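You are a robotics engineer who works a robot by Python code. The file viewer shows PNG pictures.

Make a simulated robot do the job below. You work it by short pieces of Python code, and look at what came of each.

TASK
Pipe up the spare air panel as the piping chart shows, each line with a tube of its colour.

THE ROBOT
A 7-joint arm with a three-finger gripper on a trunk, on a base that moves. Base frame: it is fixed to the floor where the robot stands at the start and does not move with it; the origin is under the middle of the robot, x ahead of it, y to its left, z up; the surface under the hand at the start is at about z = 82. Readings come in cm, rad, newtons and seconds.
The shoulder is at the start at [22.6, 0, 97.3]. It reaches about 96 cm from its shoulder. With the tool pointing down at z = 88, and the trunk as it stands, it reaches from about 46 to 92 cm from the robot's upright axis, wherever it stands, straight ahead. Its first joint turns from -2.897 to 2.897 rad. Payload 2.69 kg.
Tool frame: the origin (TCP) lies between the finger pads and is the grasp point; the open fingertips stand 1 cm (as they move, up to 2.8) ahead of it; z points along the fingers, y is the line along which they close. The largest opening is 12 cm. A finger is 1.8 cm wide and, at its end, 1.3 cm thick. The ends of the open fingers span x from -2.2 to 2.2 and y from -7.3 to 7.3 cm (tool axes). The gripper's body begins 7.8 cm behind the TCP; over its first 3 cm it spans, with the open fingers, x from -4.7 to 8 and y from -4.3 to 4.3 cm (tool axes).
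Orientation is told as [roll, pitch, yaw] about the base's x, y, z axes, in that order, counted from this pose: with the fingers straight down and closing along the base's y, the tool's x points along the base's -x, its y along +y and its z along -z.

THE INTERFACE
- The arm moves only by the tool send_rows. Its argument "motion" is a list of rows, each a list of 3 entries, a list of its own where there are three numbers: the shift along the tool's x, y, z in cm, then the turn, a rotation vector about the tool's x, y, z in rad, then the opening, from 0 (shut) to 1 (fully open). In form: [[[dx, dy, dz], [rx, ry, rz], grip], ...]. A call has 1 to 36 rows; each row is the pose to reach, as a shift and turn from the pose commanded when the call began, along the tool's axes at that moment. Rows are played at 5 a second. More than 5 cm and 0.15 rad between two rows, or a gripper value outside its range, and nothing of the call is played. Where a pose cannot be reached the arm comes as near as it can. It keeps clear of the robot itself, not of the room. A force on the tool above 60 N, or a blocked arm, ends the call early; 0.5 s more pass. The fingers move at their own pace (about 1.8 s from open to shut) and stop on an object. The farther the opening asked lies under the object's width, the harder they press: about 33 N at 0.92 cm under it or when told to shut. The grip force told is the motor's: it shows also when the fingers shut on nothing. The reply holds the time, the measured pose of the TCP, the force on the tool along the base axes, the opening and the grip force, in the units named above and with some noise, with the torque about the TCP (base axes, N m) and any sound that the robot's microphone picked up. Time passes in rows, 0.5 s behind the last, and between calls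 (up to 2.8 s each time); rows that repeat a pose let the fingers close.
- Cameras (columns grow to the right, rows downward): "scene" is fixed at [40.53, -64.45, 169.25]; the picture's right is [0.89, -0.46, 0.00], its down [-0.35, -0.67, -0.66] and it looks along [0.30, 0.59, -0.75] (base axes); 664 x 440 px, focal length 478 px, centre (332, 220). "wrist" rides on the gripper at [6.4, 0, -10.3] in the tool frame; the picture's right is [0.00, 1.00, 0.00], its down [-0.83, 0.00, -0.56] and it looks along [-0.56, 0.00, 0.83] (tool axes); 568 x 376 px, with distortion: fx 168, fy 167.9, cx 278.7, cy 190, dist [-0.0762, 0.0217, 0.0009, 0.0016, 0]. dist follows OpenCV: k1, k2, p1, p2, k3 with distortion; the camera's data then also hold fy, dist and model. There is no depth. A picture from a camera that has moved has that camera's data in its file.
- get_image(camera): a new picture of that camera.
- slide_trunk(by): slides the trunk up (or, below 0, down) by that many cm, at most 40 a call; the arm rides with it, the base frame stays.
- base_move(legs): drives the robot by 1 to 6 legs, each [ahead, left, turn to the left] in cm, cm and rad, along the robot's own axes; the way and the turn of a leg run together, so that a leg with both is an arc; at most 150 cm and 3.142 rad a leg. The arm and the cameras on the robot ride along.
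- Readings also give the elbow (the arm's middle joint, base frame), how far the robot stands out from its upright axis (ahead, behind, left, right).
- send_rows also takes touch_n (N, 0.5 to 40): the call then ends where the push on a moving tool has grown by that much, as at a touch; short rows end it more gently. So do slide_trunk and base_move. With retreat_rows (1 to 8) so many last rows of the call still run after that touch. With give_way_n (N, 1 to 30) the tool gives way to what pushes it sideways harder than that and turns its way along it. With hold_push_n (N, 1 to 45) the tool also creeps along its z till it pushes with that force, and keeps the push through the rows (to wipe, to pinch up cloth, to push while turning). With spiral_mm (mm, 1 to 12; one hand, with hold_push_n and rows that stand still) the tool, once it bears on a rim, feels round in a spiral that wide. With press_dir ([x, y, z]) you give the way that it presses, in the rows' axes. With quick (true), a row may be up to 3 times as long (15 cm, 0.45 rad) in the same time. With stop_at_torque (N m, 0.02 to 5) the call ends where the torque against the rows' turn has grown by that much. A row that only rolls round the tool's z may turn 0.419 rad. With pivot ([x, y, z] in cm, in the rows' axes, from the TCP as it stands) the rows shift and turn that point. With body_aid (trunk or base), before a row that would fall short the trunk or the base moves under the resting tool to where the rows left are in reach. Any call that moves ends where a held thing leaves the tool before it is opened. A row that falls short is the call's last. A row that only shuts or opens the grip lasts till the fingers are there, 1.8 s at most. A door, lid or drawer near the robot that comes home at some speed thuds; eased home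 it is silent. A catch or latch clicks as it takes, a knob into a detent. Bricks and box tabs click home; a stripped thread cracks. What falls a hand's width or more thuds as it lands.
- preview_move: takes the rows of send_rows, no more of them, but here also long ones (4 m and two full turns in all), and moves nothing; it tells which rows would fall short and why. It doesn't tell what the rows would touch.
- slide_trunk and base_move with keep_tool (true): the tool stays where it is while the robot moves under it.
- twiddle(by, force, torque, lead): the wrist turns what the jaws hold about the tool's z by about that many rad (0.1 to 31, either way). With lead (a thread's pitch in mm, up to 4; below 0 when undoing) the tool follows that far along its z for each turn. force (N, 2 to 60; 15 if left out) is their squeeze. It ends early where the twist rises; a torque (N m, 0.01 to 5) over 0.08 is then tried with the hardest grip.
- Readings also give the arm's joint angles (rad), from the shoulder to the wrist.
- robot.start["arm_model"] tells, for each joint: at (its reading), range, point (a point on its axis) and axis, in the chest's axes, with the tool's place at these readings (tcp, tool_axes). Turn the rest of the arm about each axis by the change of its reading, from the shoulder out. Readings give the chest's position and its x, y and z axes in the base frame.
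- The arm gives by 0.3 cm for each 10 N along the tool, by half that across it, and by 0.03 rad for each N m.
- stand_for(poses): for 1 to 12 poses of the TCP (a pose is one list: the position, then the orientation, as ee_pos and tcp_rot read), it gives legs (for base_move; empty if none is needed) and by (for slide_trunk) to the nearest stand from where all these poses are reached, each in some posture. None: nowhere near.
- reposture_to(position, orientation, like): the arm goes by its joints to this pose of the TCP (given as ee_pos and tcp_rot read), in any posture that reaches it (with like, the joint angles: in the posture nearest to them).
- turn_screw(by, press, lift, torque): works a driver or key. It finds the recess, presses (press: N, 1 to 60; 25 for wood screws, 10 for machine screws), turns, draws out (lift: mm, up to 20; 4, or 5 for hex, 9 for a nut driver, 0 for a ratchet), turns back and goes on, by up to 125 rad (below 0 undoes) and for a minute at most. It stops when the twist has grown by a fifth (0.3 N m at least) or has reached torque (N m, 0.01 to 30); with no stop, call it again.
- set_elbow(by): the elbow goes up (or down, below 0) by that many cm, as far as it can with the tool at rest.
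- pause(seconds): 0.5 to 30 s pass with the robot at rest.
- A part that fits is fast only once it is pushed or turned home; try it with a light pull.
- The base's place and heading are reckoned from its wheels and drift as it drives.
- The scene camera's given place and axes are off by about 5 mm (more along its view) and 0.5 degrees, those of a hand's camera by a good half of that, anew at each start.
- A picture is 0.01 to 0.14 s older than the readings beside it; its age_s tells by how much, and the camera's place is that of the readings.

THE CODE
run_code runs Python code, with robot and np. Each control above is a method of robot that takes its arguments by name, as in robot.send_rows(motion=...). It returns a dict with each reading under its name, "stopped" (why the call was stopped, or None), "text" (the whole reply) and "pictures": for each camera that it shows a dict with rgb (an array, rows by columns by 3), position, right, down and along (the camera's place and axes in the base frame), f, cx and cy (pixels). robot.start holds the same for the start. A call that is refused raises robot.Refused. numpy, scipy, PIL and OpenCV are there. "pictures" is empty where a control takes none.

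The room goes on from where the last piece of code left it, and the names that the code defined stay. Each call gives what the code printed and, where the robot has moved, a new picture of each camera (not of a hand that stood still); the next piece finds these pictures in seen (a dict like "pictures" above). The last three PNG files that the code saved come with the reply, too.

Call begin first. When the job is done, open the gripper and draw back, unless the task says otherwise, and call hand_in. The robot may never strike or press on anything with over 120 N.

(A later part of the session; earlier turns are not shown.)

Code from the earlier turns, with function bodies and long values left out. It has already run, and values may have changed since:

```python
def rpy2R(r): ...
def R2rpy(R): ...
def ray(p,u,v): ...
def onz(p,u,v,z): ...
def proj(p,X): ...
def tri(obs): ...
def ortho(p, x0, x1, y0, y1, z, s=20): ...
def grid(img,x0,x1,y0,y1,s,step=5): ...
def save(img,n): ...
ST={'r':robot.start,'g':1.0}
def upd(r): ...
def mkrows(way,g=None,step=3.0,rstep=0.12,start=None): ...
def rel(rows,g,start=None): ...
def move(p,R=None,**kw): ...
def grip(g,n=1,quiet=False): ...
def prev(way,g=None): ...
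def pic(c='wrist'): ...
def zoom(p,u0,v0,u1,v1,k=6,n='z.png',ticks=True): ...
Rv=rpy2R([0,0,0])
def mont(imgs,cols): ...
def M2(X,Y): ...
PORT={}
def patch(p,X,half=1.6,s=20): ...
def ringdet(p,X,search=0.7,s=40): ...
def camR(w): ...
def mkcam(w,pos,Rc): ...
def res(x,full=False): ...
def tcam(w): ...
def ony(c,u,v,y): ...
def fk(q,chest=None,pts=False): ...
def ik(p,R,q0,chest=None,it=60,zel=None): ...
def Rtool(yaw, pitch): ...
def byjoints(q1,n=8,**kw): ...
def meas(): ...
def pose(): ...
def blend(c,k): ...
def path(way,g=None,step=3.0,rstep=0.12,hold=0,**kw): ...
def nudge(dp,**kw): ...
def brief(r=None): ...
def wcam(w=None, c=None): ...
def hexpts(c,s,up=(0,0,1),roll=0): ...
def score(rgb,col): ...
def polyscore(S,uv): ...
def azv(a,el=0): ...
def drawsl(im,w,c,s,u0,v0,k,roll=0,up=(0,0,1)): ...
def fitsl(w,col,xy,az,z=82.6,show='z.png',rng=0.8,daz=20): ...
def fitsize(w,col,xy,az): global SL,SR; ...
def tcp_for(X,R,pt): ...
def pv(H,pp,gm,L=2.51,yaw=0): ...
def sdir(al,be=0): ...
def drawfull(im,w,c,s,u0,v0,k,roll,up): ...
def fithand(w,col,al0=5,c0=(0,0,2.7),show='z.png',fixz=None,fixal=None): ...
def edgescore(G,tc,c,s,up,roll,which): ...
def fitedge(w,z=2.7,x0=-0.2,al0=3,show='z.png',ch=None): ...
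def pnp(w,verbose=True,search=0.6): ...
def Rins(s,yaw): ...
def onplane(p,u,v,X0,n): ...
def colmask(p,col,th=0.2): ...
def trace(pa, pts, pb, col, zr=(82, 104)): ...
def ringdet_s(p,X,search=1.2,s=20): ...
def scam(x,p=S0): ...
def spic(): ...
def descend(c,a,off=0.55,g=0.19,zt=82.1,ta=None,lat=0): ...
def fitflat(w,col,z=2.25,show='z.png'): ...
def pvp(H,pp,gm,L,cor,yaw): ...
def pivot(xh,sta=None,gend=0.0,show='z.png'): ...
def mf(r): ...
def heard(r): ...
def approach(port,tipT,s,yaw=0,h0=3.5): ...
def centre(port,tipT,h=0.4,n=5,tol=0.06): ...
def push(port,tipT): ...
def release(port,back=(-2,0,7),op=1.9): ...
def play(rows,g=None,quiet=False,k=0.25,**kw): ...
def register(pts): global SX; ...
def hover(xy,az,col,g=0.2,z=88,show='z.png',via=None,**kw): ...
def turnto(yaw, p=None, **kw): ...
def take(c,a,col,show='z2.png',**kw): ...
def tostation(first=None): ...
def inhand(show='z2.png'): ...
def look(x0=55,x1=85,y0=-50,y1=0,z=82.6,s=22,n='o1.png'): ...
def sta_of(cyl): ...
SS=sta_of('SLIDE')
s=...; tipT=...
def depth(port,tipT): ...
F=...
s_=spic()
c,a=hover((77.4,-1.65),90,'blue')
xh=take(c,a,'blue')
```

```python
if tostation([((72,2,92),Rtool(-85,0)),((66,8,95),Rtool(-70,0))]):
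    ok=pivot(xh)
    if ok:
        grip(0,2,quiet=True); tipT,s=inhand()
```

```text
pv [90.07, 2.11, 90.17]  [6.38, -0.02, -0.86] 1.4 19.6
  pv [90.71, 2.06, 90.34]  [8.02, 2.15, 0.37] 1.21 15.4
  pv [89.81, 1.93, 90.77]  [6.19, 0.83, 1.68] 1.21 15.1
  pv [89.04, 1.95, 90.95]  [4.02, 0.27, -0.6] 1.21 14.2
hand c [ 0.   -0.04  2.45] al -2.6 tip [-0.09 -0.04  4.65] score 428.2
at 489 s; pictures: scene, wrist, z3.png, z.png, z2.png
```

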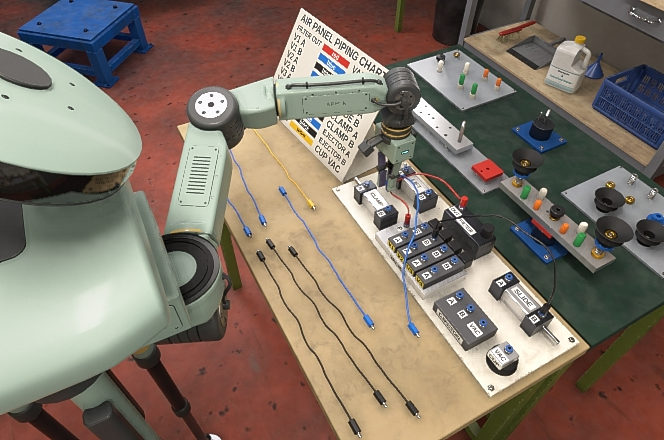

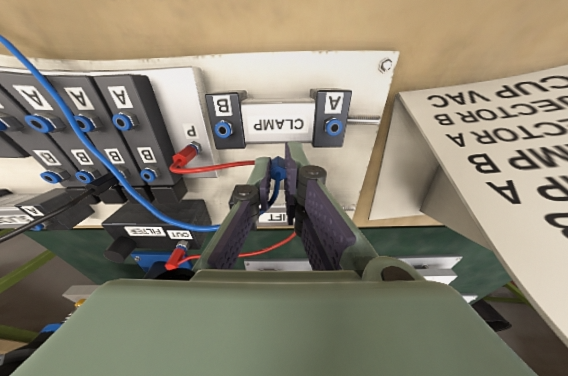

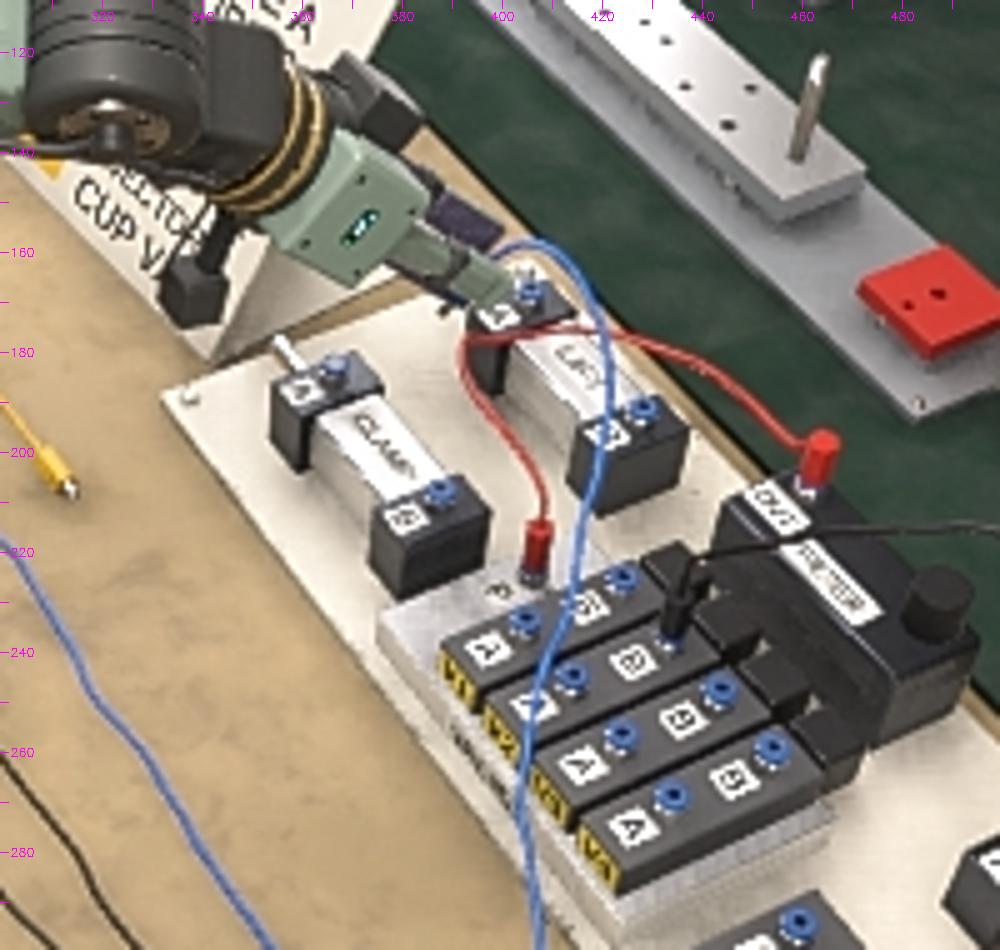

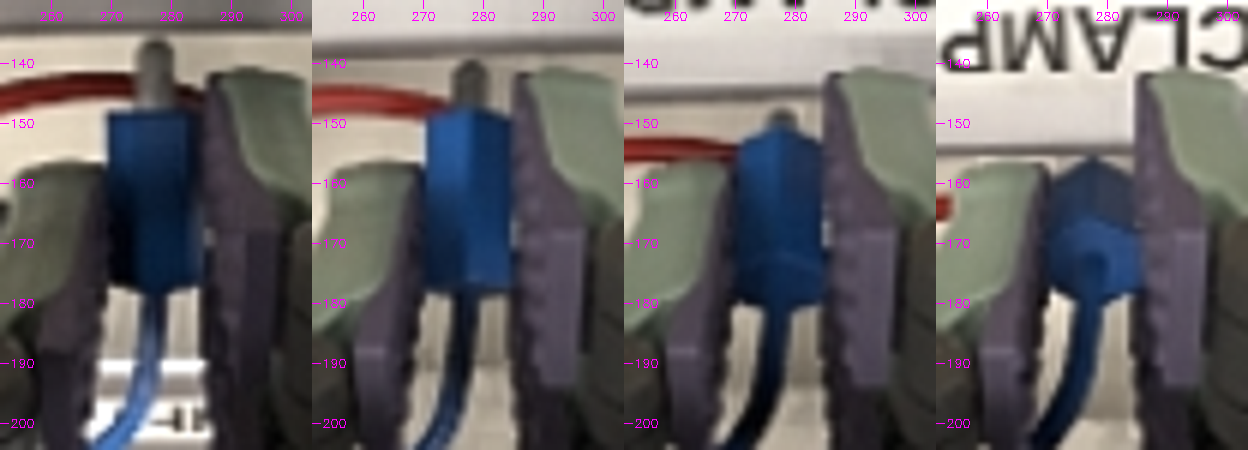

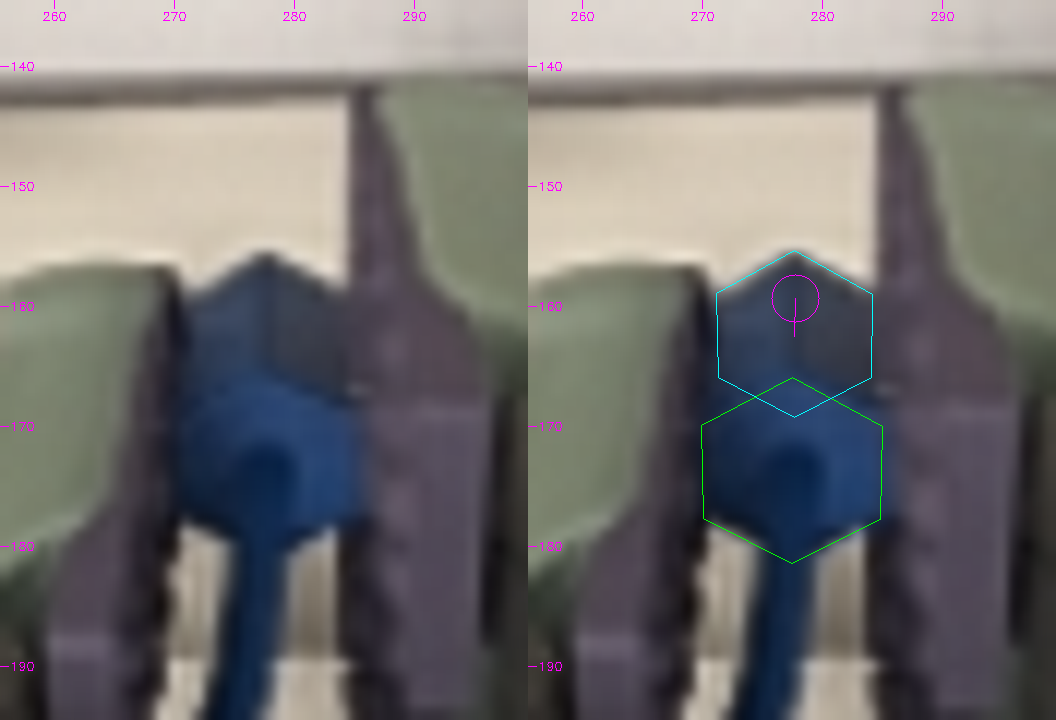

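```python
r=path([((87,0,101),Rv),((84,-8,103),Rtool(-55,0)),((83,-16,103),Rtool(-115,0)),((85,-21,101),Rtool(-170,0))],step=2,rstep=0.14,touch_n=6)
w=wcam(); c2,s2=fitedge(w,z=2.45,x0=0,al0=0,show=None)
if approach('V4 A',tipT,s,yaw=-179):
    centre('V4 A',tipT)
    zoom(pic(),228,110,328,210,7,'z.png')
    ok=push('V4 A',tipT)
```

```text
t 502.6 pos [84.86, -20.82, 101.08] rot [0.001, 0.004, -2.969] F [-0.6, 0.1, -0.2] T [-0.03, -0.01, 0.02] open 1.22 gf 33.0 q [-0.89, 1.85, 1.24, 1.78, -1.92, -1.82, 1.99]
hand c [ 0.   -0.03  2.45] al -2.4 tip [-0.09 -0.03  4.65] score 468.9
pnp n 11 dp [-0.1  -0.07 -0.02] dr [ 0.      0.0025 -0.0002] res 0.83
  tip-port [-0.04 -0.02  0.89]
  tip-port [-0.07 -0.06  0.34]
  tip-port [-0.07 -0.06  0.44]
  tip-port [-0.02  0.03  0.45]
  first resistance [ 0.03  0.04 -0.52] [-0.3, 1.1, -0.5] []
  push [0.54 1.54 4.44] [ 0.03  0.04 -0.53] []
  push [-0.01  1.21  5.61] [ 0.03  0.04 -0.6 ] []
  push [0.28 1.63 8.  ] [ 0.03  0.04 -0.67] []
  push [0.23 0.72 9.28] [ 0.03  0.03 -0.71] []
    ['heard: snap']
  push [0.45 1.49 9.23] [ 0.02  0.04 -1.04] ['heard: snap']
  push [0.25 0.96 8.91] [ 0.01  0.04 -1.14] []
  push [-2.44  2.91 14.72] [ 0.02  0.03 -1.17] []
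  pull [-1.89  2.21 -0.76] [ 0.01  0.03 -1.17] []
  pull [-2.56  1.96 -2.64] [ 0.01  0.03 -1.17] []
  pull [-2.69  1.49 -7.3 ] [ 0.01  0.03 -1.16] []
  snap ['heard: snap'] holds True
at 523 s; pictures: scene, wrist, z.png
```

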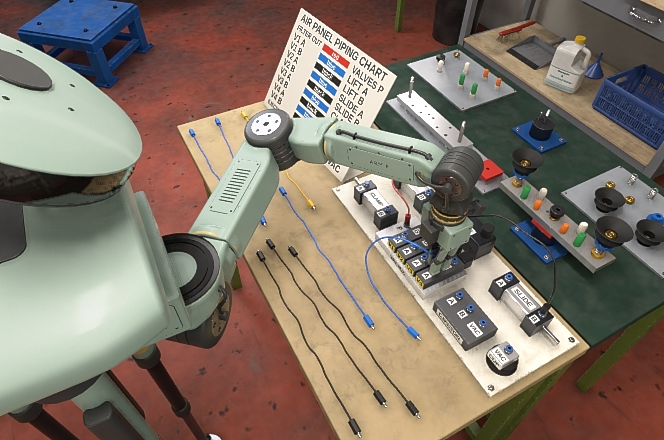

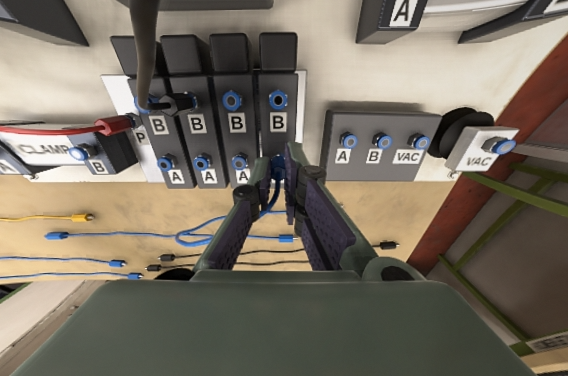

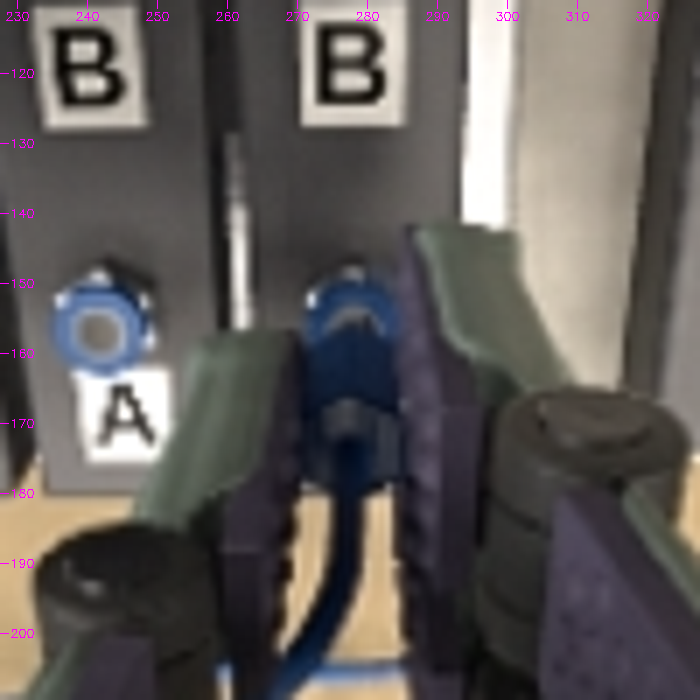

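```python
release('V4 A',back=(0,0,9))
turnto(0,(80,-28,102),g=0.5)
move((77,-29,97),Rv,quiet=True)
w=look(58,88,-50,-5); s_=spic(); zoom(s_,340,190,560,390,5,'z3.png')
```

```text
at 536 s; pictures: scene, wrist, o1.png, z3.png
```

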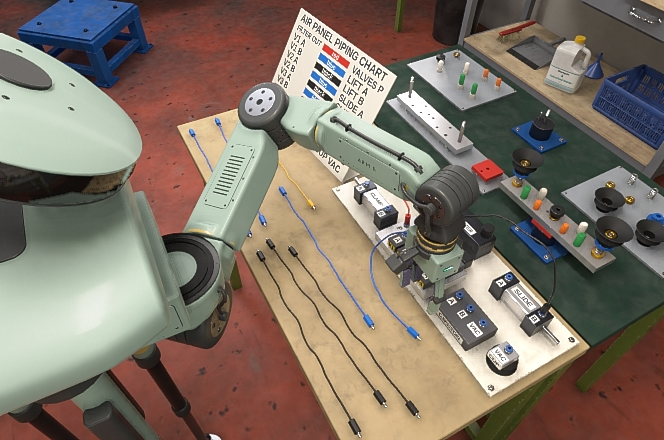

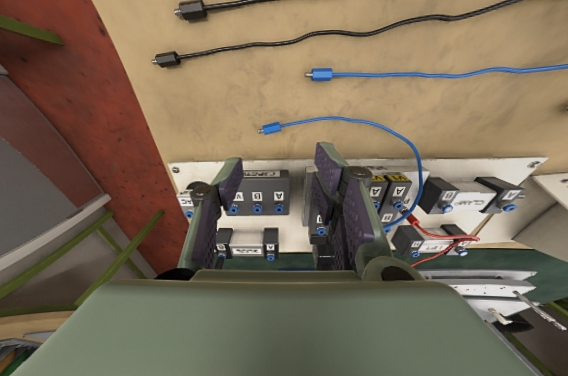

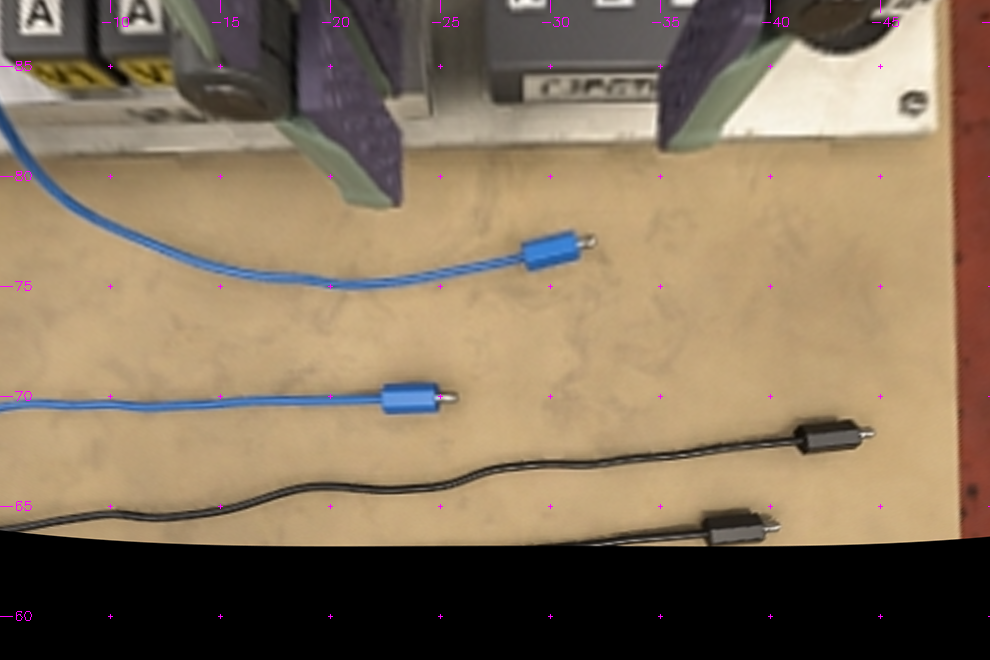

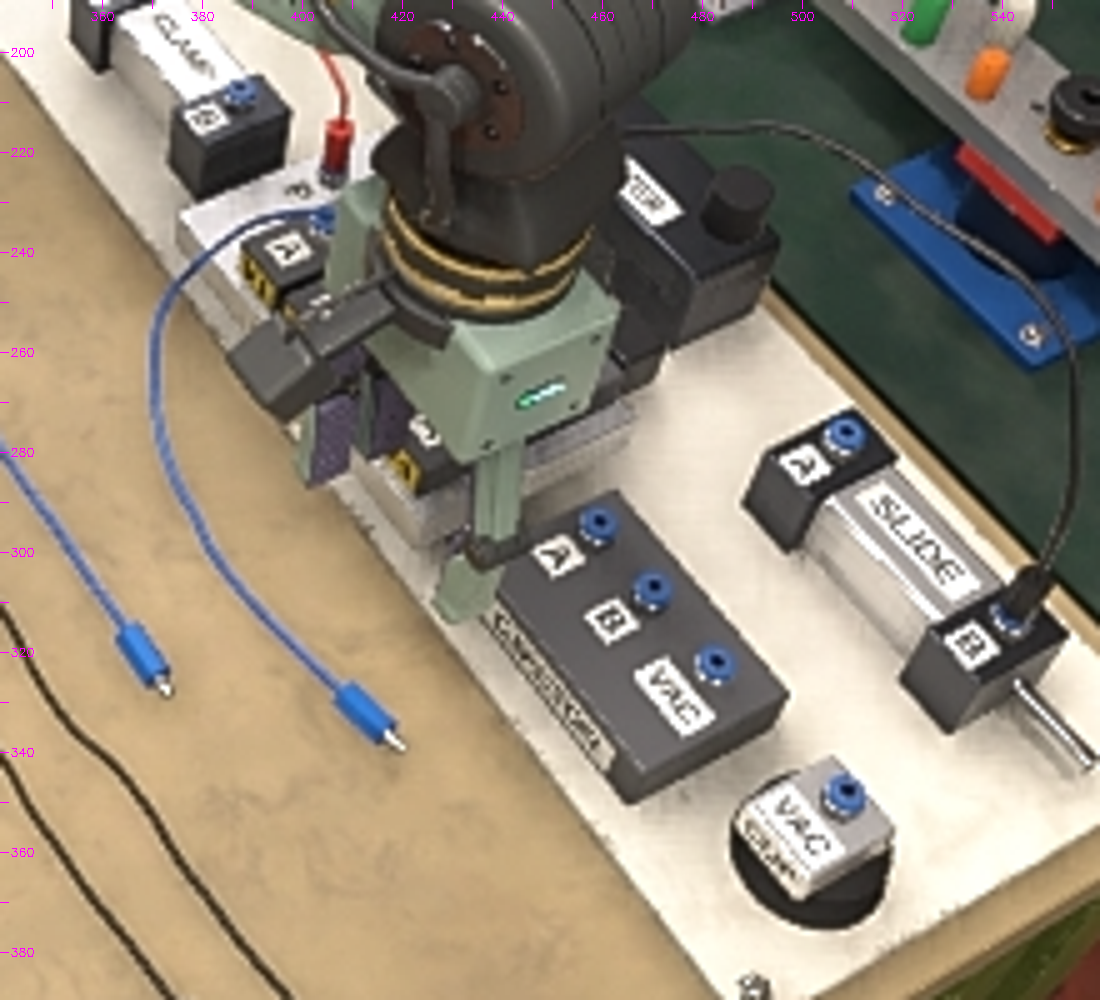

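```python
def take2(xy,az,col,ta=None,zh=88):
    # pick with the tool's azimuth ta (stem side); regrip until the sleeve sits right along the fingers
    t=az if ta is None else ta
    turnto(((t+180+220)%360)-220,(xy[0],xy[1],93),g=0.25)
    move(np.array([xy[0],xy[1],zh])-0.55*azv(t),Rtool(t+180,0),quiet=True)
    c,a=fitsl(wcam(),col,xy,az,show='z.png')
    if ta is None: t=a
    d=np.radians(a-t); op=max(2.3,2.4*abs(np.sin(d))+1.36*np.cos(d)+0.75)
    off=0.55-0.021*abs(a-t)*(abs(a-t)>12)*0.8
    for i in range(3):
        r=descend(c,t,off=off,g=op/12,ta=t)
        if abs(r['ee_pos'][2]-84.87)>0.3: print('touch at an odd height'); return None
        nudge((0,0,0.03),quiet=True)
        r=grip(0.7/12,2,quiet=True); print('opening',r['opening'],r['grasp_force'])
        if not 1.1<r['opening']<1.55: print('odd opening'); zoom(pic(),228,110,328,210,7,'z2.png'); return None
        nudge((0,0,0.15),quiet=True)
        x=fitflat(wcam(),col,show='z2.png')
        if 0.42<x<0.68: break
        nudge((0,0,-0.15),quiet=True); p,R=pose(); grip(0.19,2,quiet=True); nudge((0,0,1.7),quiet=True)
        c,a=fitsl(wcam(),col,(p+x*azv(t))[:2],t,show='z.png',rng=0.5,daz=10); off=0.55; op=2.3
    nudge((0,0,2),step=0.7,quiet=True)
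    return fitflat(wcam(),col,show='z2.png')
xh=take2((76.7,-30.05),-76,'blue',ta=-93); brief()
```

```text
sleeve [ 76.68 -29.93  82.6 ] az -76.2 fill 0.84
touch z [76.67, -29.65, 84.81] True [-0.2, -0.1, 0.1]
opening 1.37 21.3
in hand x 0.51 score 351
in hand x 0.53 score 401
t 546.2 pos [76.66, -29.49, 87.01] rot [0.0, 0.008, 1.516] F [0.0, -0.1, -0.1] T [0.0, 0.02, -0.01] open 1.37 gf 21.7 q [-0.83, 1.88, 1.52, 2.15, -1.86, -1.43, -2.83]
at 546 s; pictures: scene, wrist, z.png, z2.png
```

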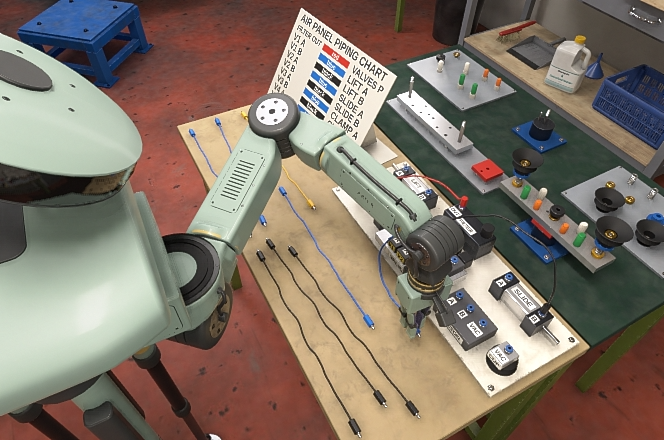

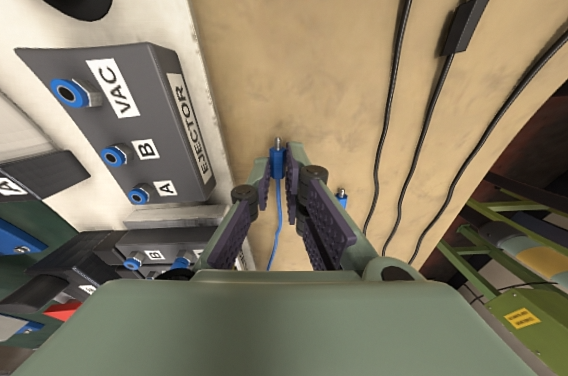

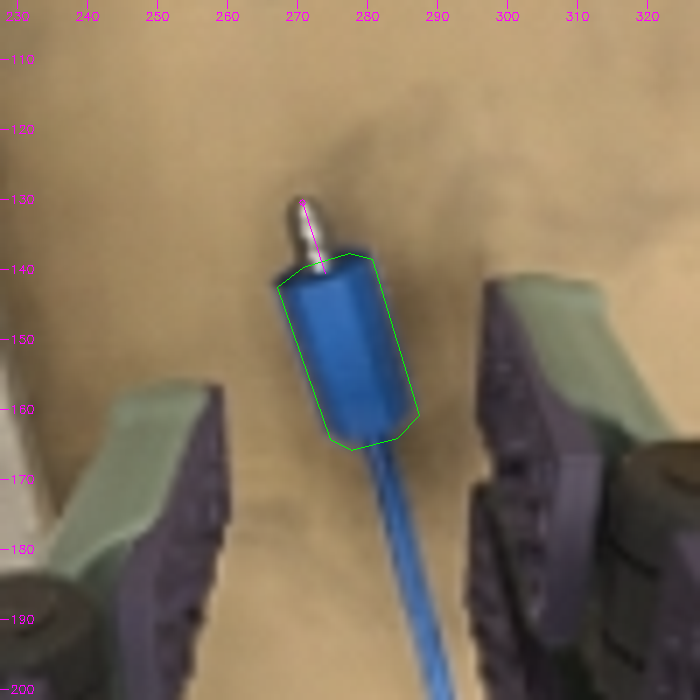

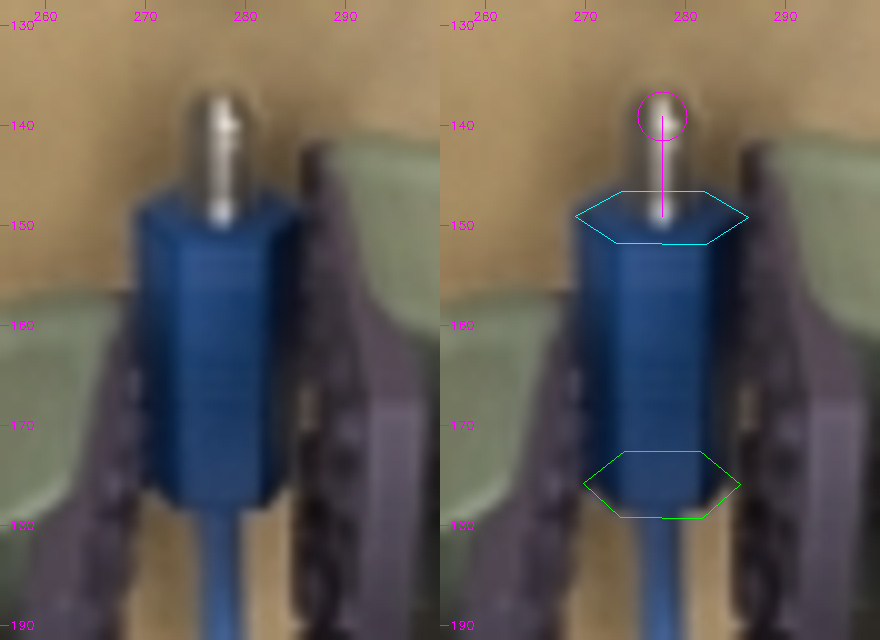

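```python
r=path([((74,-38,92),Rtool(60,0)),((72,-50,93),Rtool(45,0)),((76,-55,95),Rtool(40,0))],step=2,touch_n=4)
s_=spic(); zoom(s_,340,190,560,420,4,'z2.png')
r=path([((86,-50,103),Rtool(20,10)),((96,-37,104),Rtool(0,30)),((102,-35.3,98),Rtool(0,45))],step=2.5,touch_n=5)
s_=spic(); zoom(s_,380,170,600,370,5,'z3.png')
```

```text
t 558.1 pos [75.97, -54.95, 95.13] rot [0.0, 0.005, 0.701] F [-0.6, 0.1, 0.1] T [0.02, 0.02, 0.02] open 1.37 gf 21.8 q [-0.09, 1.92, 1.49, 1.63, -1.92, -1.62, -2.26]
t 574.0 pos [102.21, -35.14, 98.08] rot [-0.005, -0.783, 0.007] F [0.4, -0.2, -0.1] T [0.02, -0.03, 0.02] open 1.37 gf 21.9 q [-0.57, 1.8, 1.46, 1.77, -1.07, -1.37, -1.28]
at 574 s; pictures: scene, wrist, z2.png, z3.png
```

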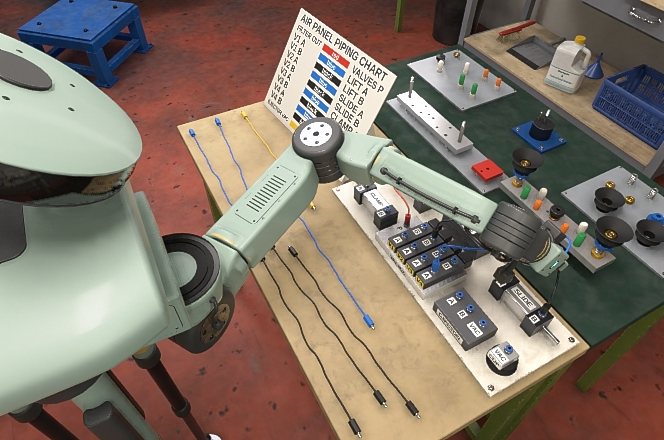

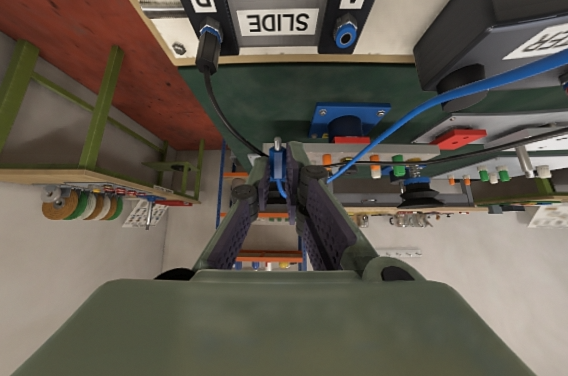

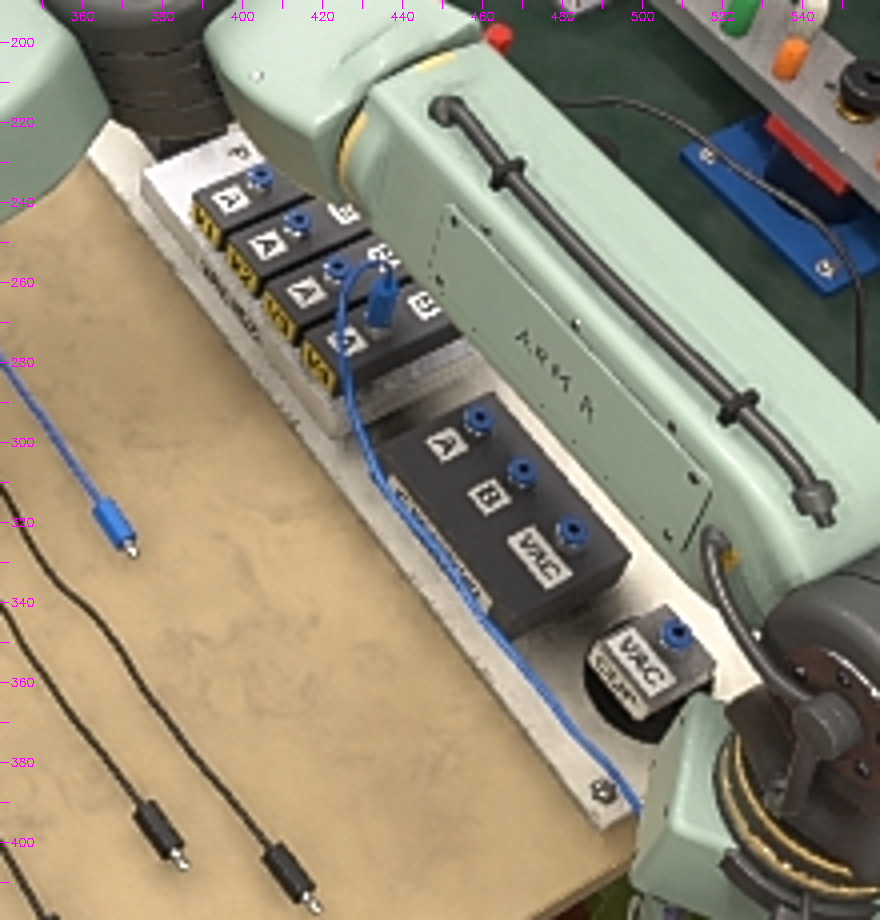

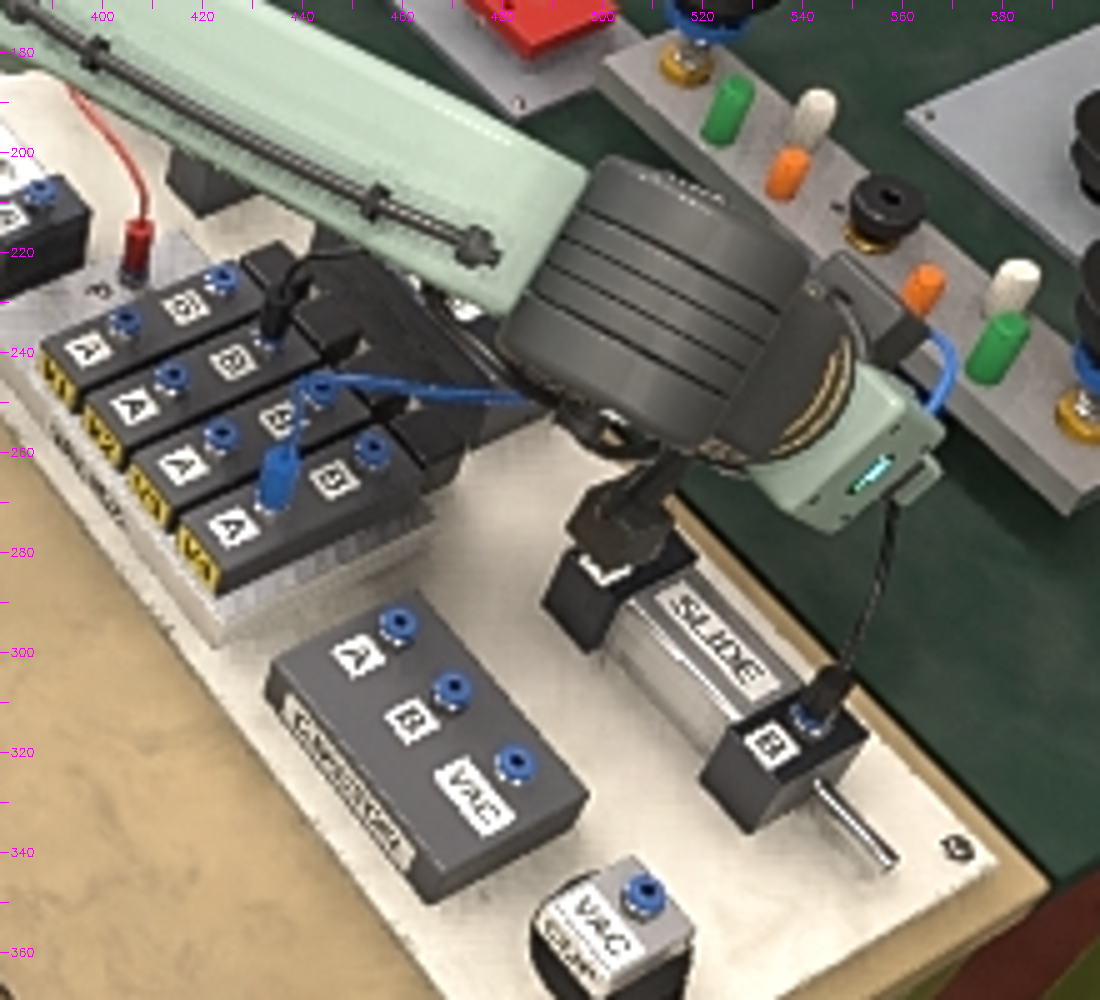

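```python
ok=pivot(xh,SS)
if ok:
    grip(0,2,quiet=True); tipT,s=inhand()
    s_=spic(); zoom(s_,380,170,600,370,5,'z3.png')
```

```text
pv [102.23, -35.27, 90.23]  [9.23, -0.43, -0.36] 1.27 17.7
  pv [103.0, -35.06, 90.3]  [10.84, -0.56, -0.13] 1.27 17.8
  pv [102.01, -35.19, 90.81]  [4.49, -0.27, 1.42] 1.27 17.0
  pv [101.39, -35.29, 91.08]  [4.55, 1.02, 2.83] 1.27 17.3
hand c [-0.02 -0.02  2.45] al 7.3 tip [ 0.26 -0.02  4.63] score 171.3
at 592 s; pictures: scene, wrist, z.png, z2.png, z3.png
```

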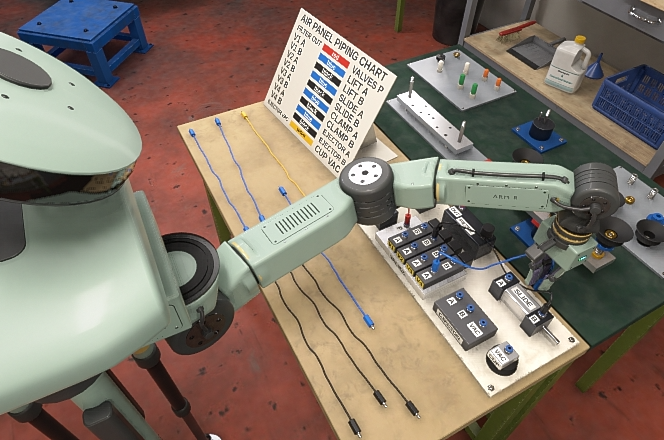

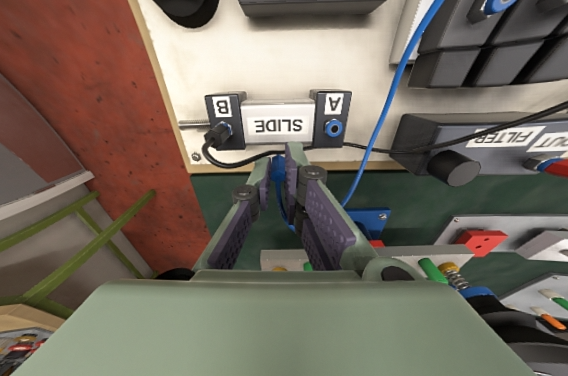

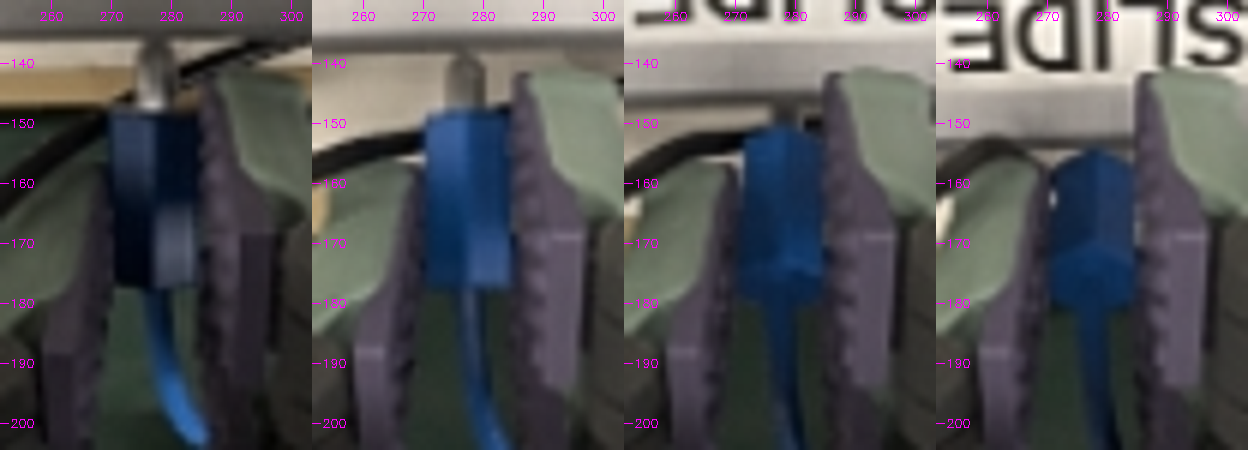

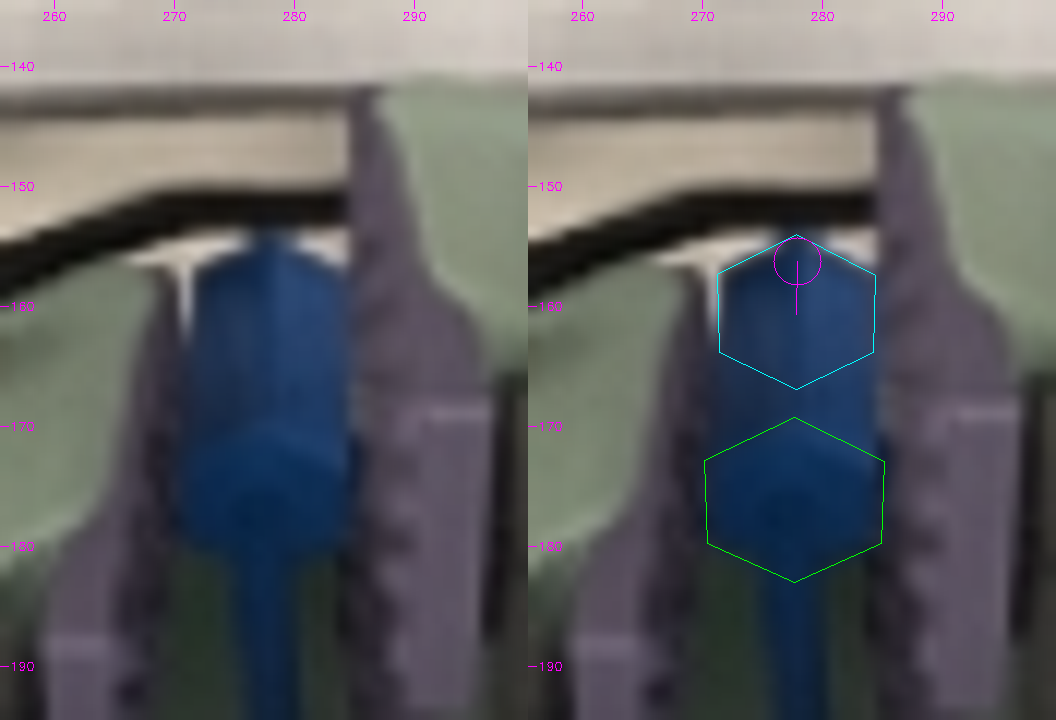

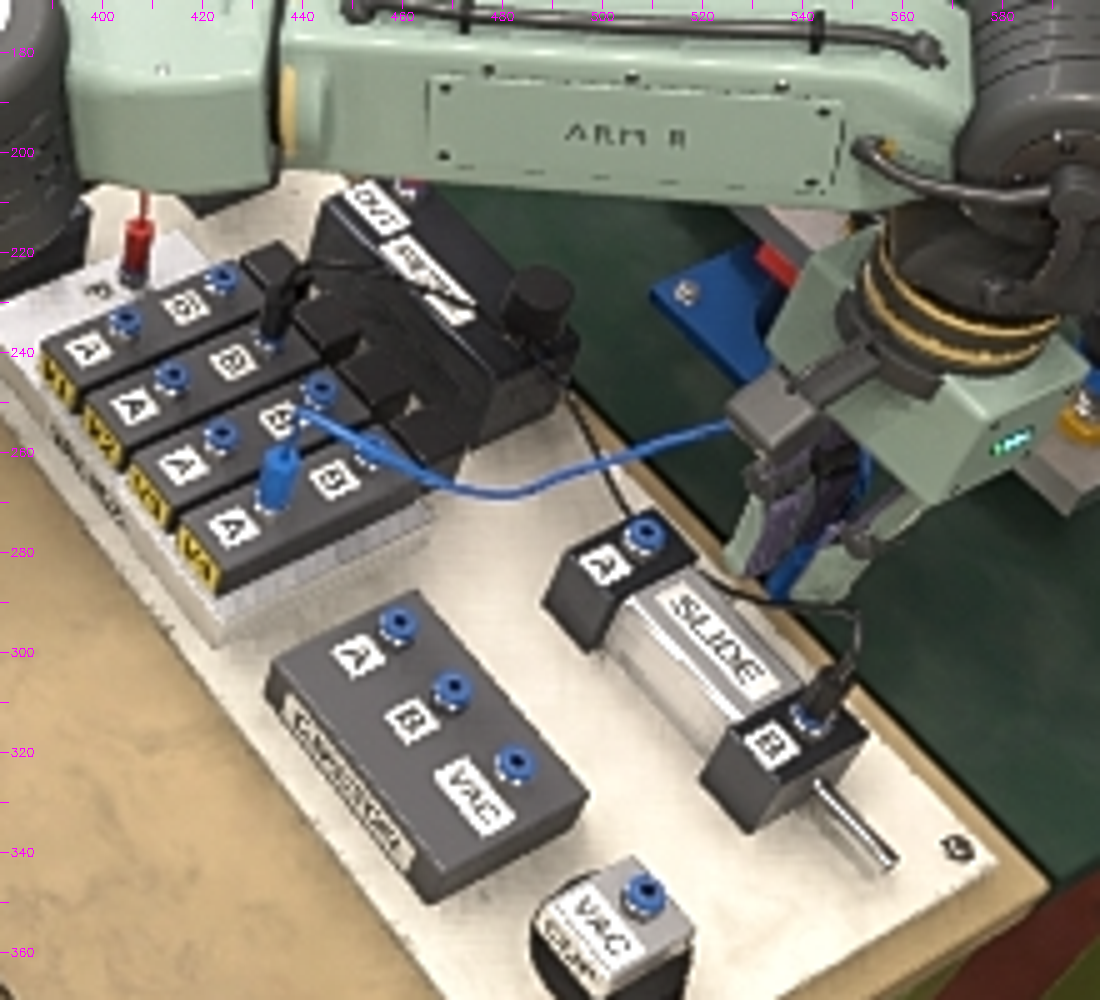

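```python
nudge((0,0,6),step=1,touch_n=4,quiet=True)
move((88,-40,101),Rv,touch_n=5,step=2,quiet=True)
move((76,-42,97),Rtool(-30,0),touch_n=5,step=2,quiet=True)
w=wcam(); c,s=fitedge(w,z=2.45,x0=0,al0=6,show='z2.png',ch=0)
s_=spic(); zoom(s_,380,170,600,400,4,'z3.png')
```

```text
hand c [ 0.   -0.01  2.45] al 6.5 tip [ 0.25 -0.01  4.64] score 446.2
at 607 s; pictures: scene, wrist, z2.png, z3.png
```

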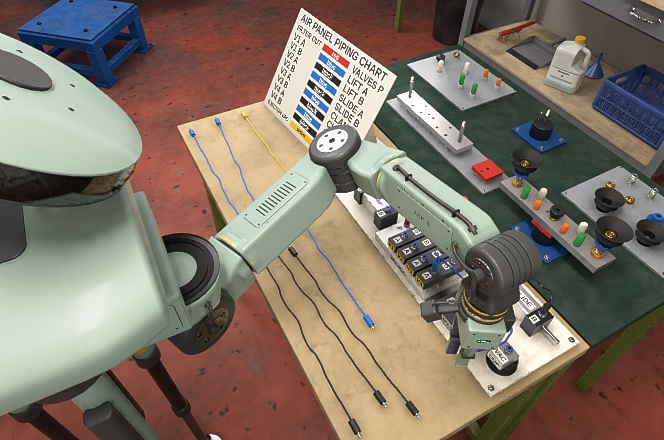

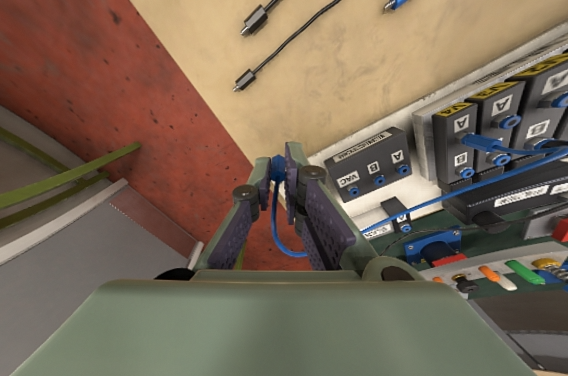

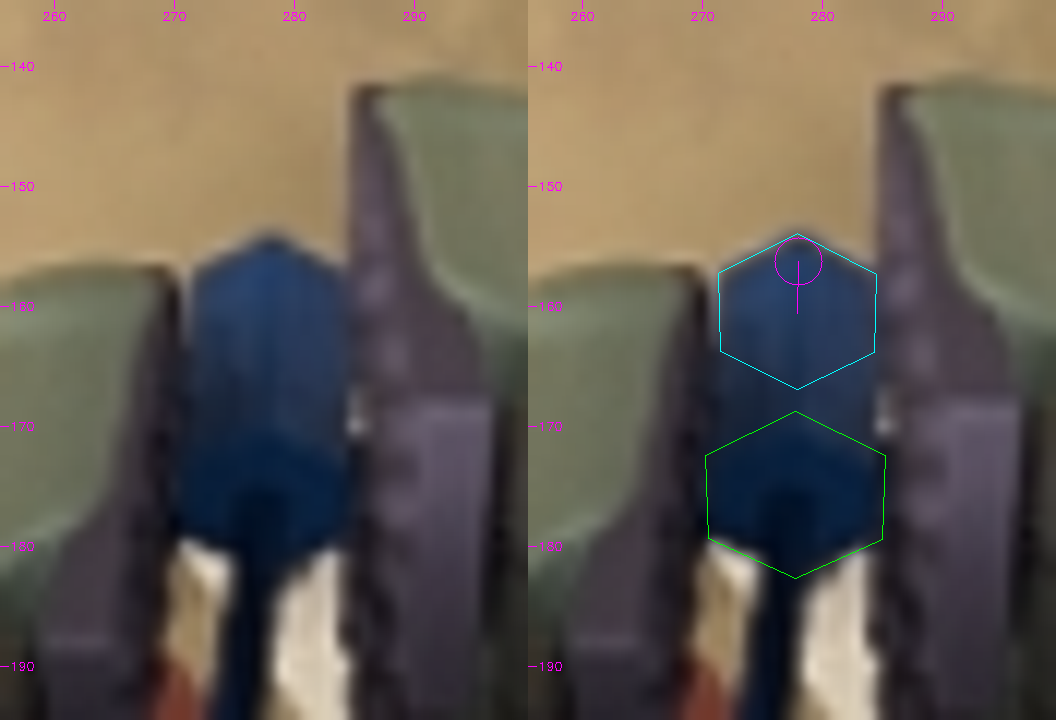

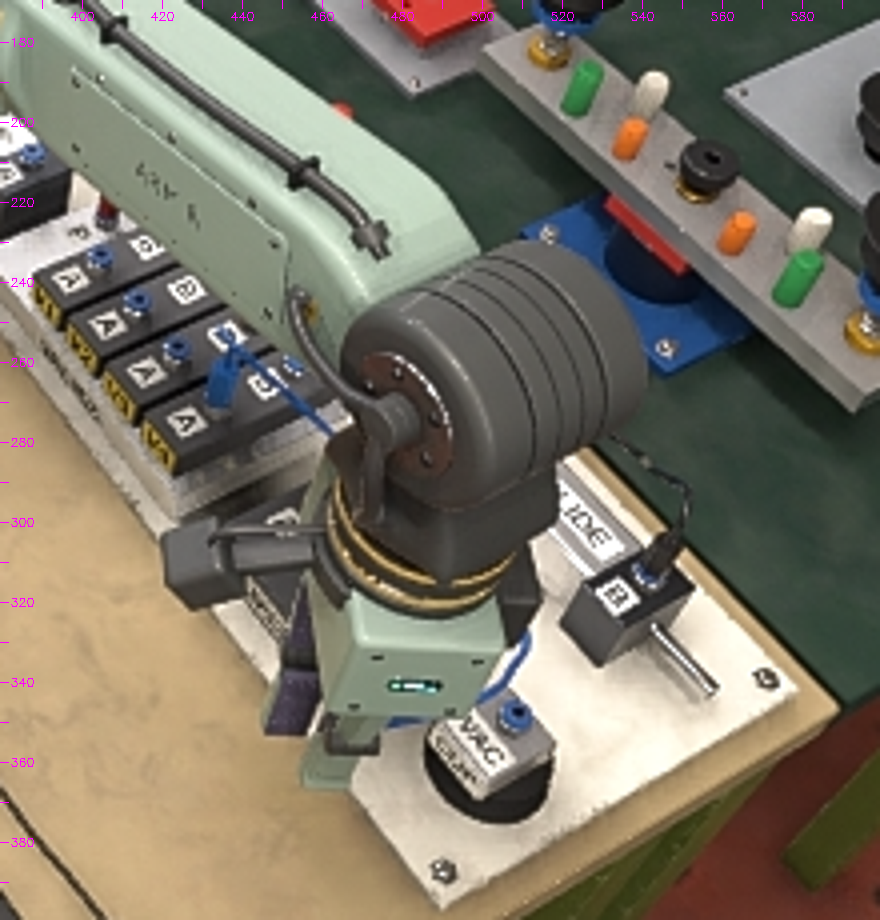

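```python
s=sdir(7.2); tipT=np.array([0.27,-0.01,4.63])
r=path([((66,-42,92),Rtool(15,0)),((63,-42,90),Rtool(25,0)),((74,-44,90),Rtool(55,0)),((80,-38,94),Rtool(80,0)),((87,-30,98),Rtool(90,0))],step=2,touch_n=4)
s_=spic(); zoom(s_,340,190,560,400,5,'z3.png')
```

```text
t 626.9 pos [86.98, -29.95, 97.95] rot [0.0, -0.002, 1.57] F [0.1, 0.3, -0.5] T [0.03, 0.01, 0.03] open 1.27 gf 33.2 q [-0.68, 1.95, 1.43, 1.69, -1.97, -1.66, -2.63]
at 627 s; pictures: scene, wrist, z3.png
```

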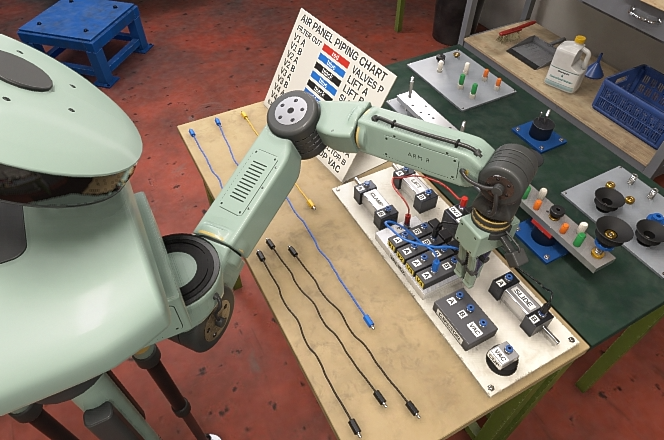

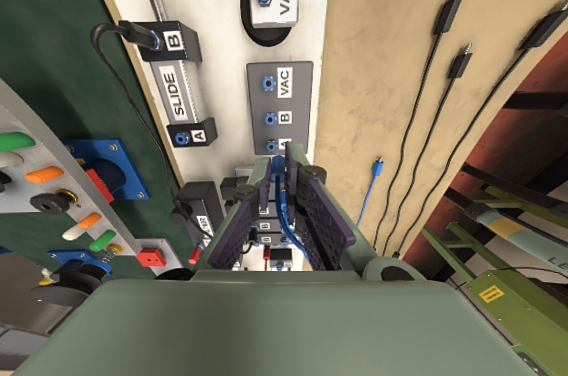

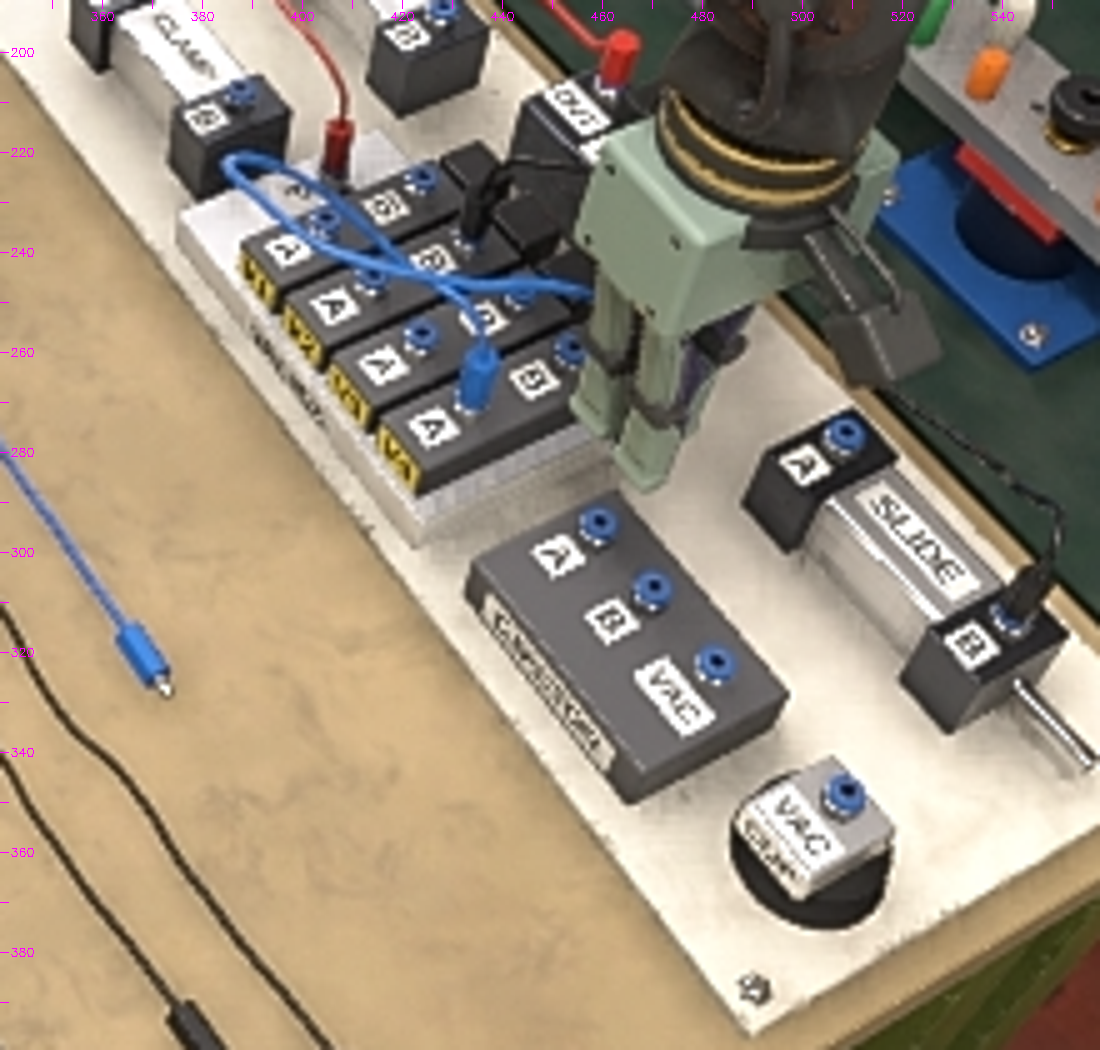

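```python
ims=[]
def snap(u0=340,v0=190,u1=540,v1=390,k=3): return zoom(spic(),u0,v0,u1,v1,k,None)
turnto(0,(78,-40,96),touch_n=4); ims.append(snap())
turnto(-90,(74,-42,95),touch_n=4); ims.append(snap())
turnto(-175,(76,-40,95),touch_n=4); ims.append(snap())
move((87,-30,97),Rtool(-175,0),touch_n=4,step=2,quiet=True); ims.append(snap())
save(mont(ims,2),'z3.png')
```

```text
at 645 s; pictures: scene, wrist, z3.png
```

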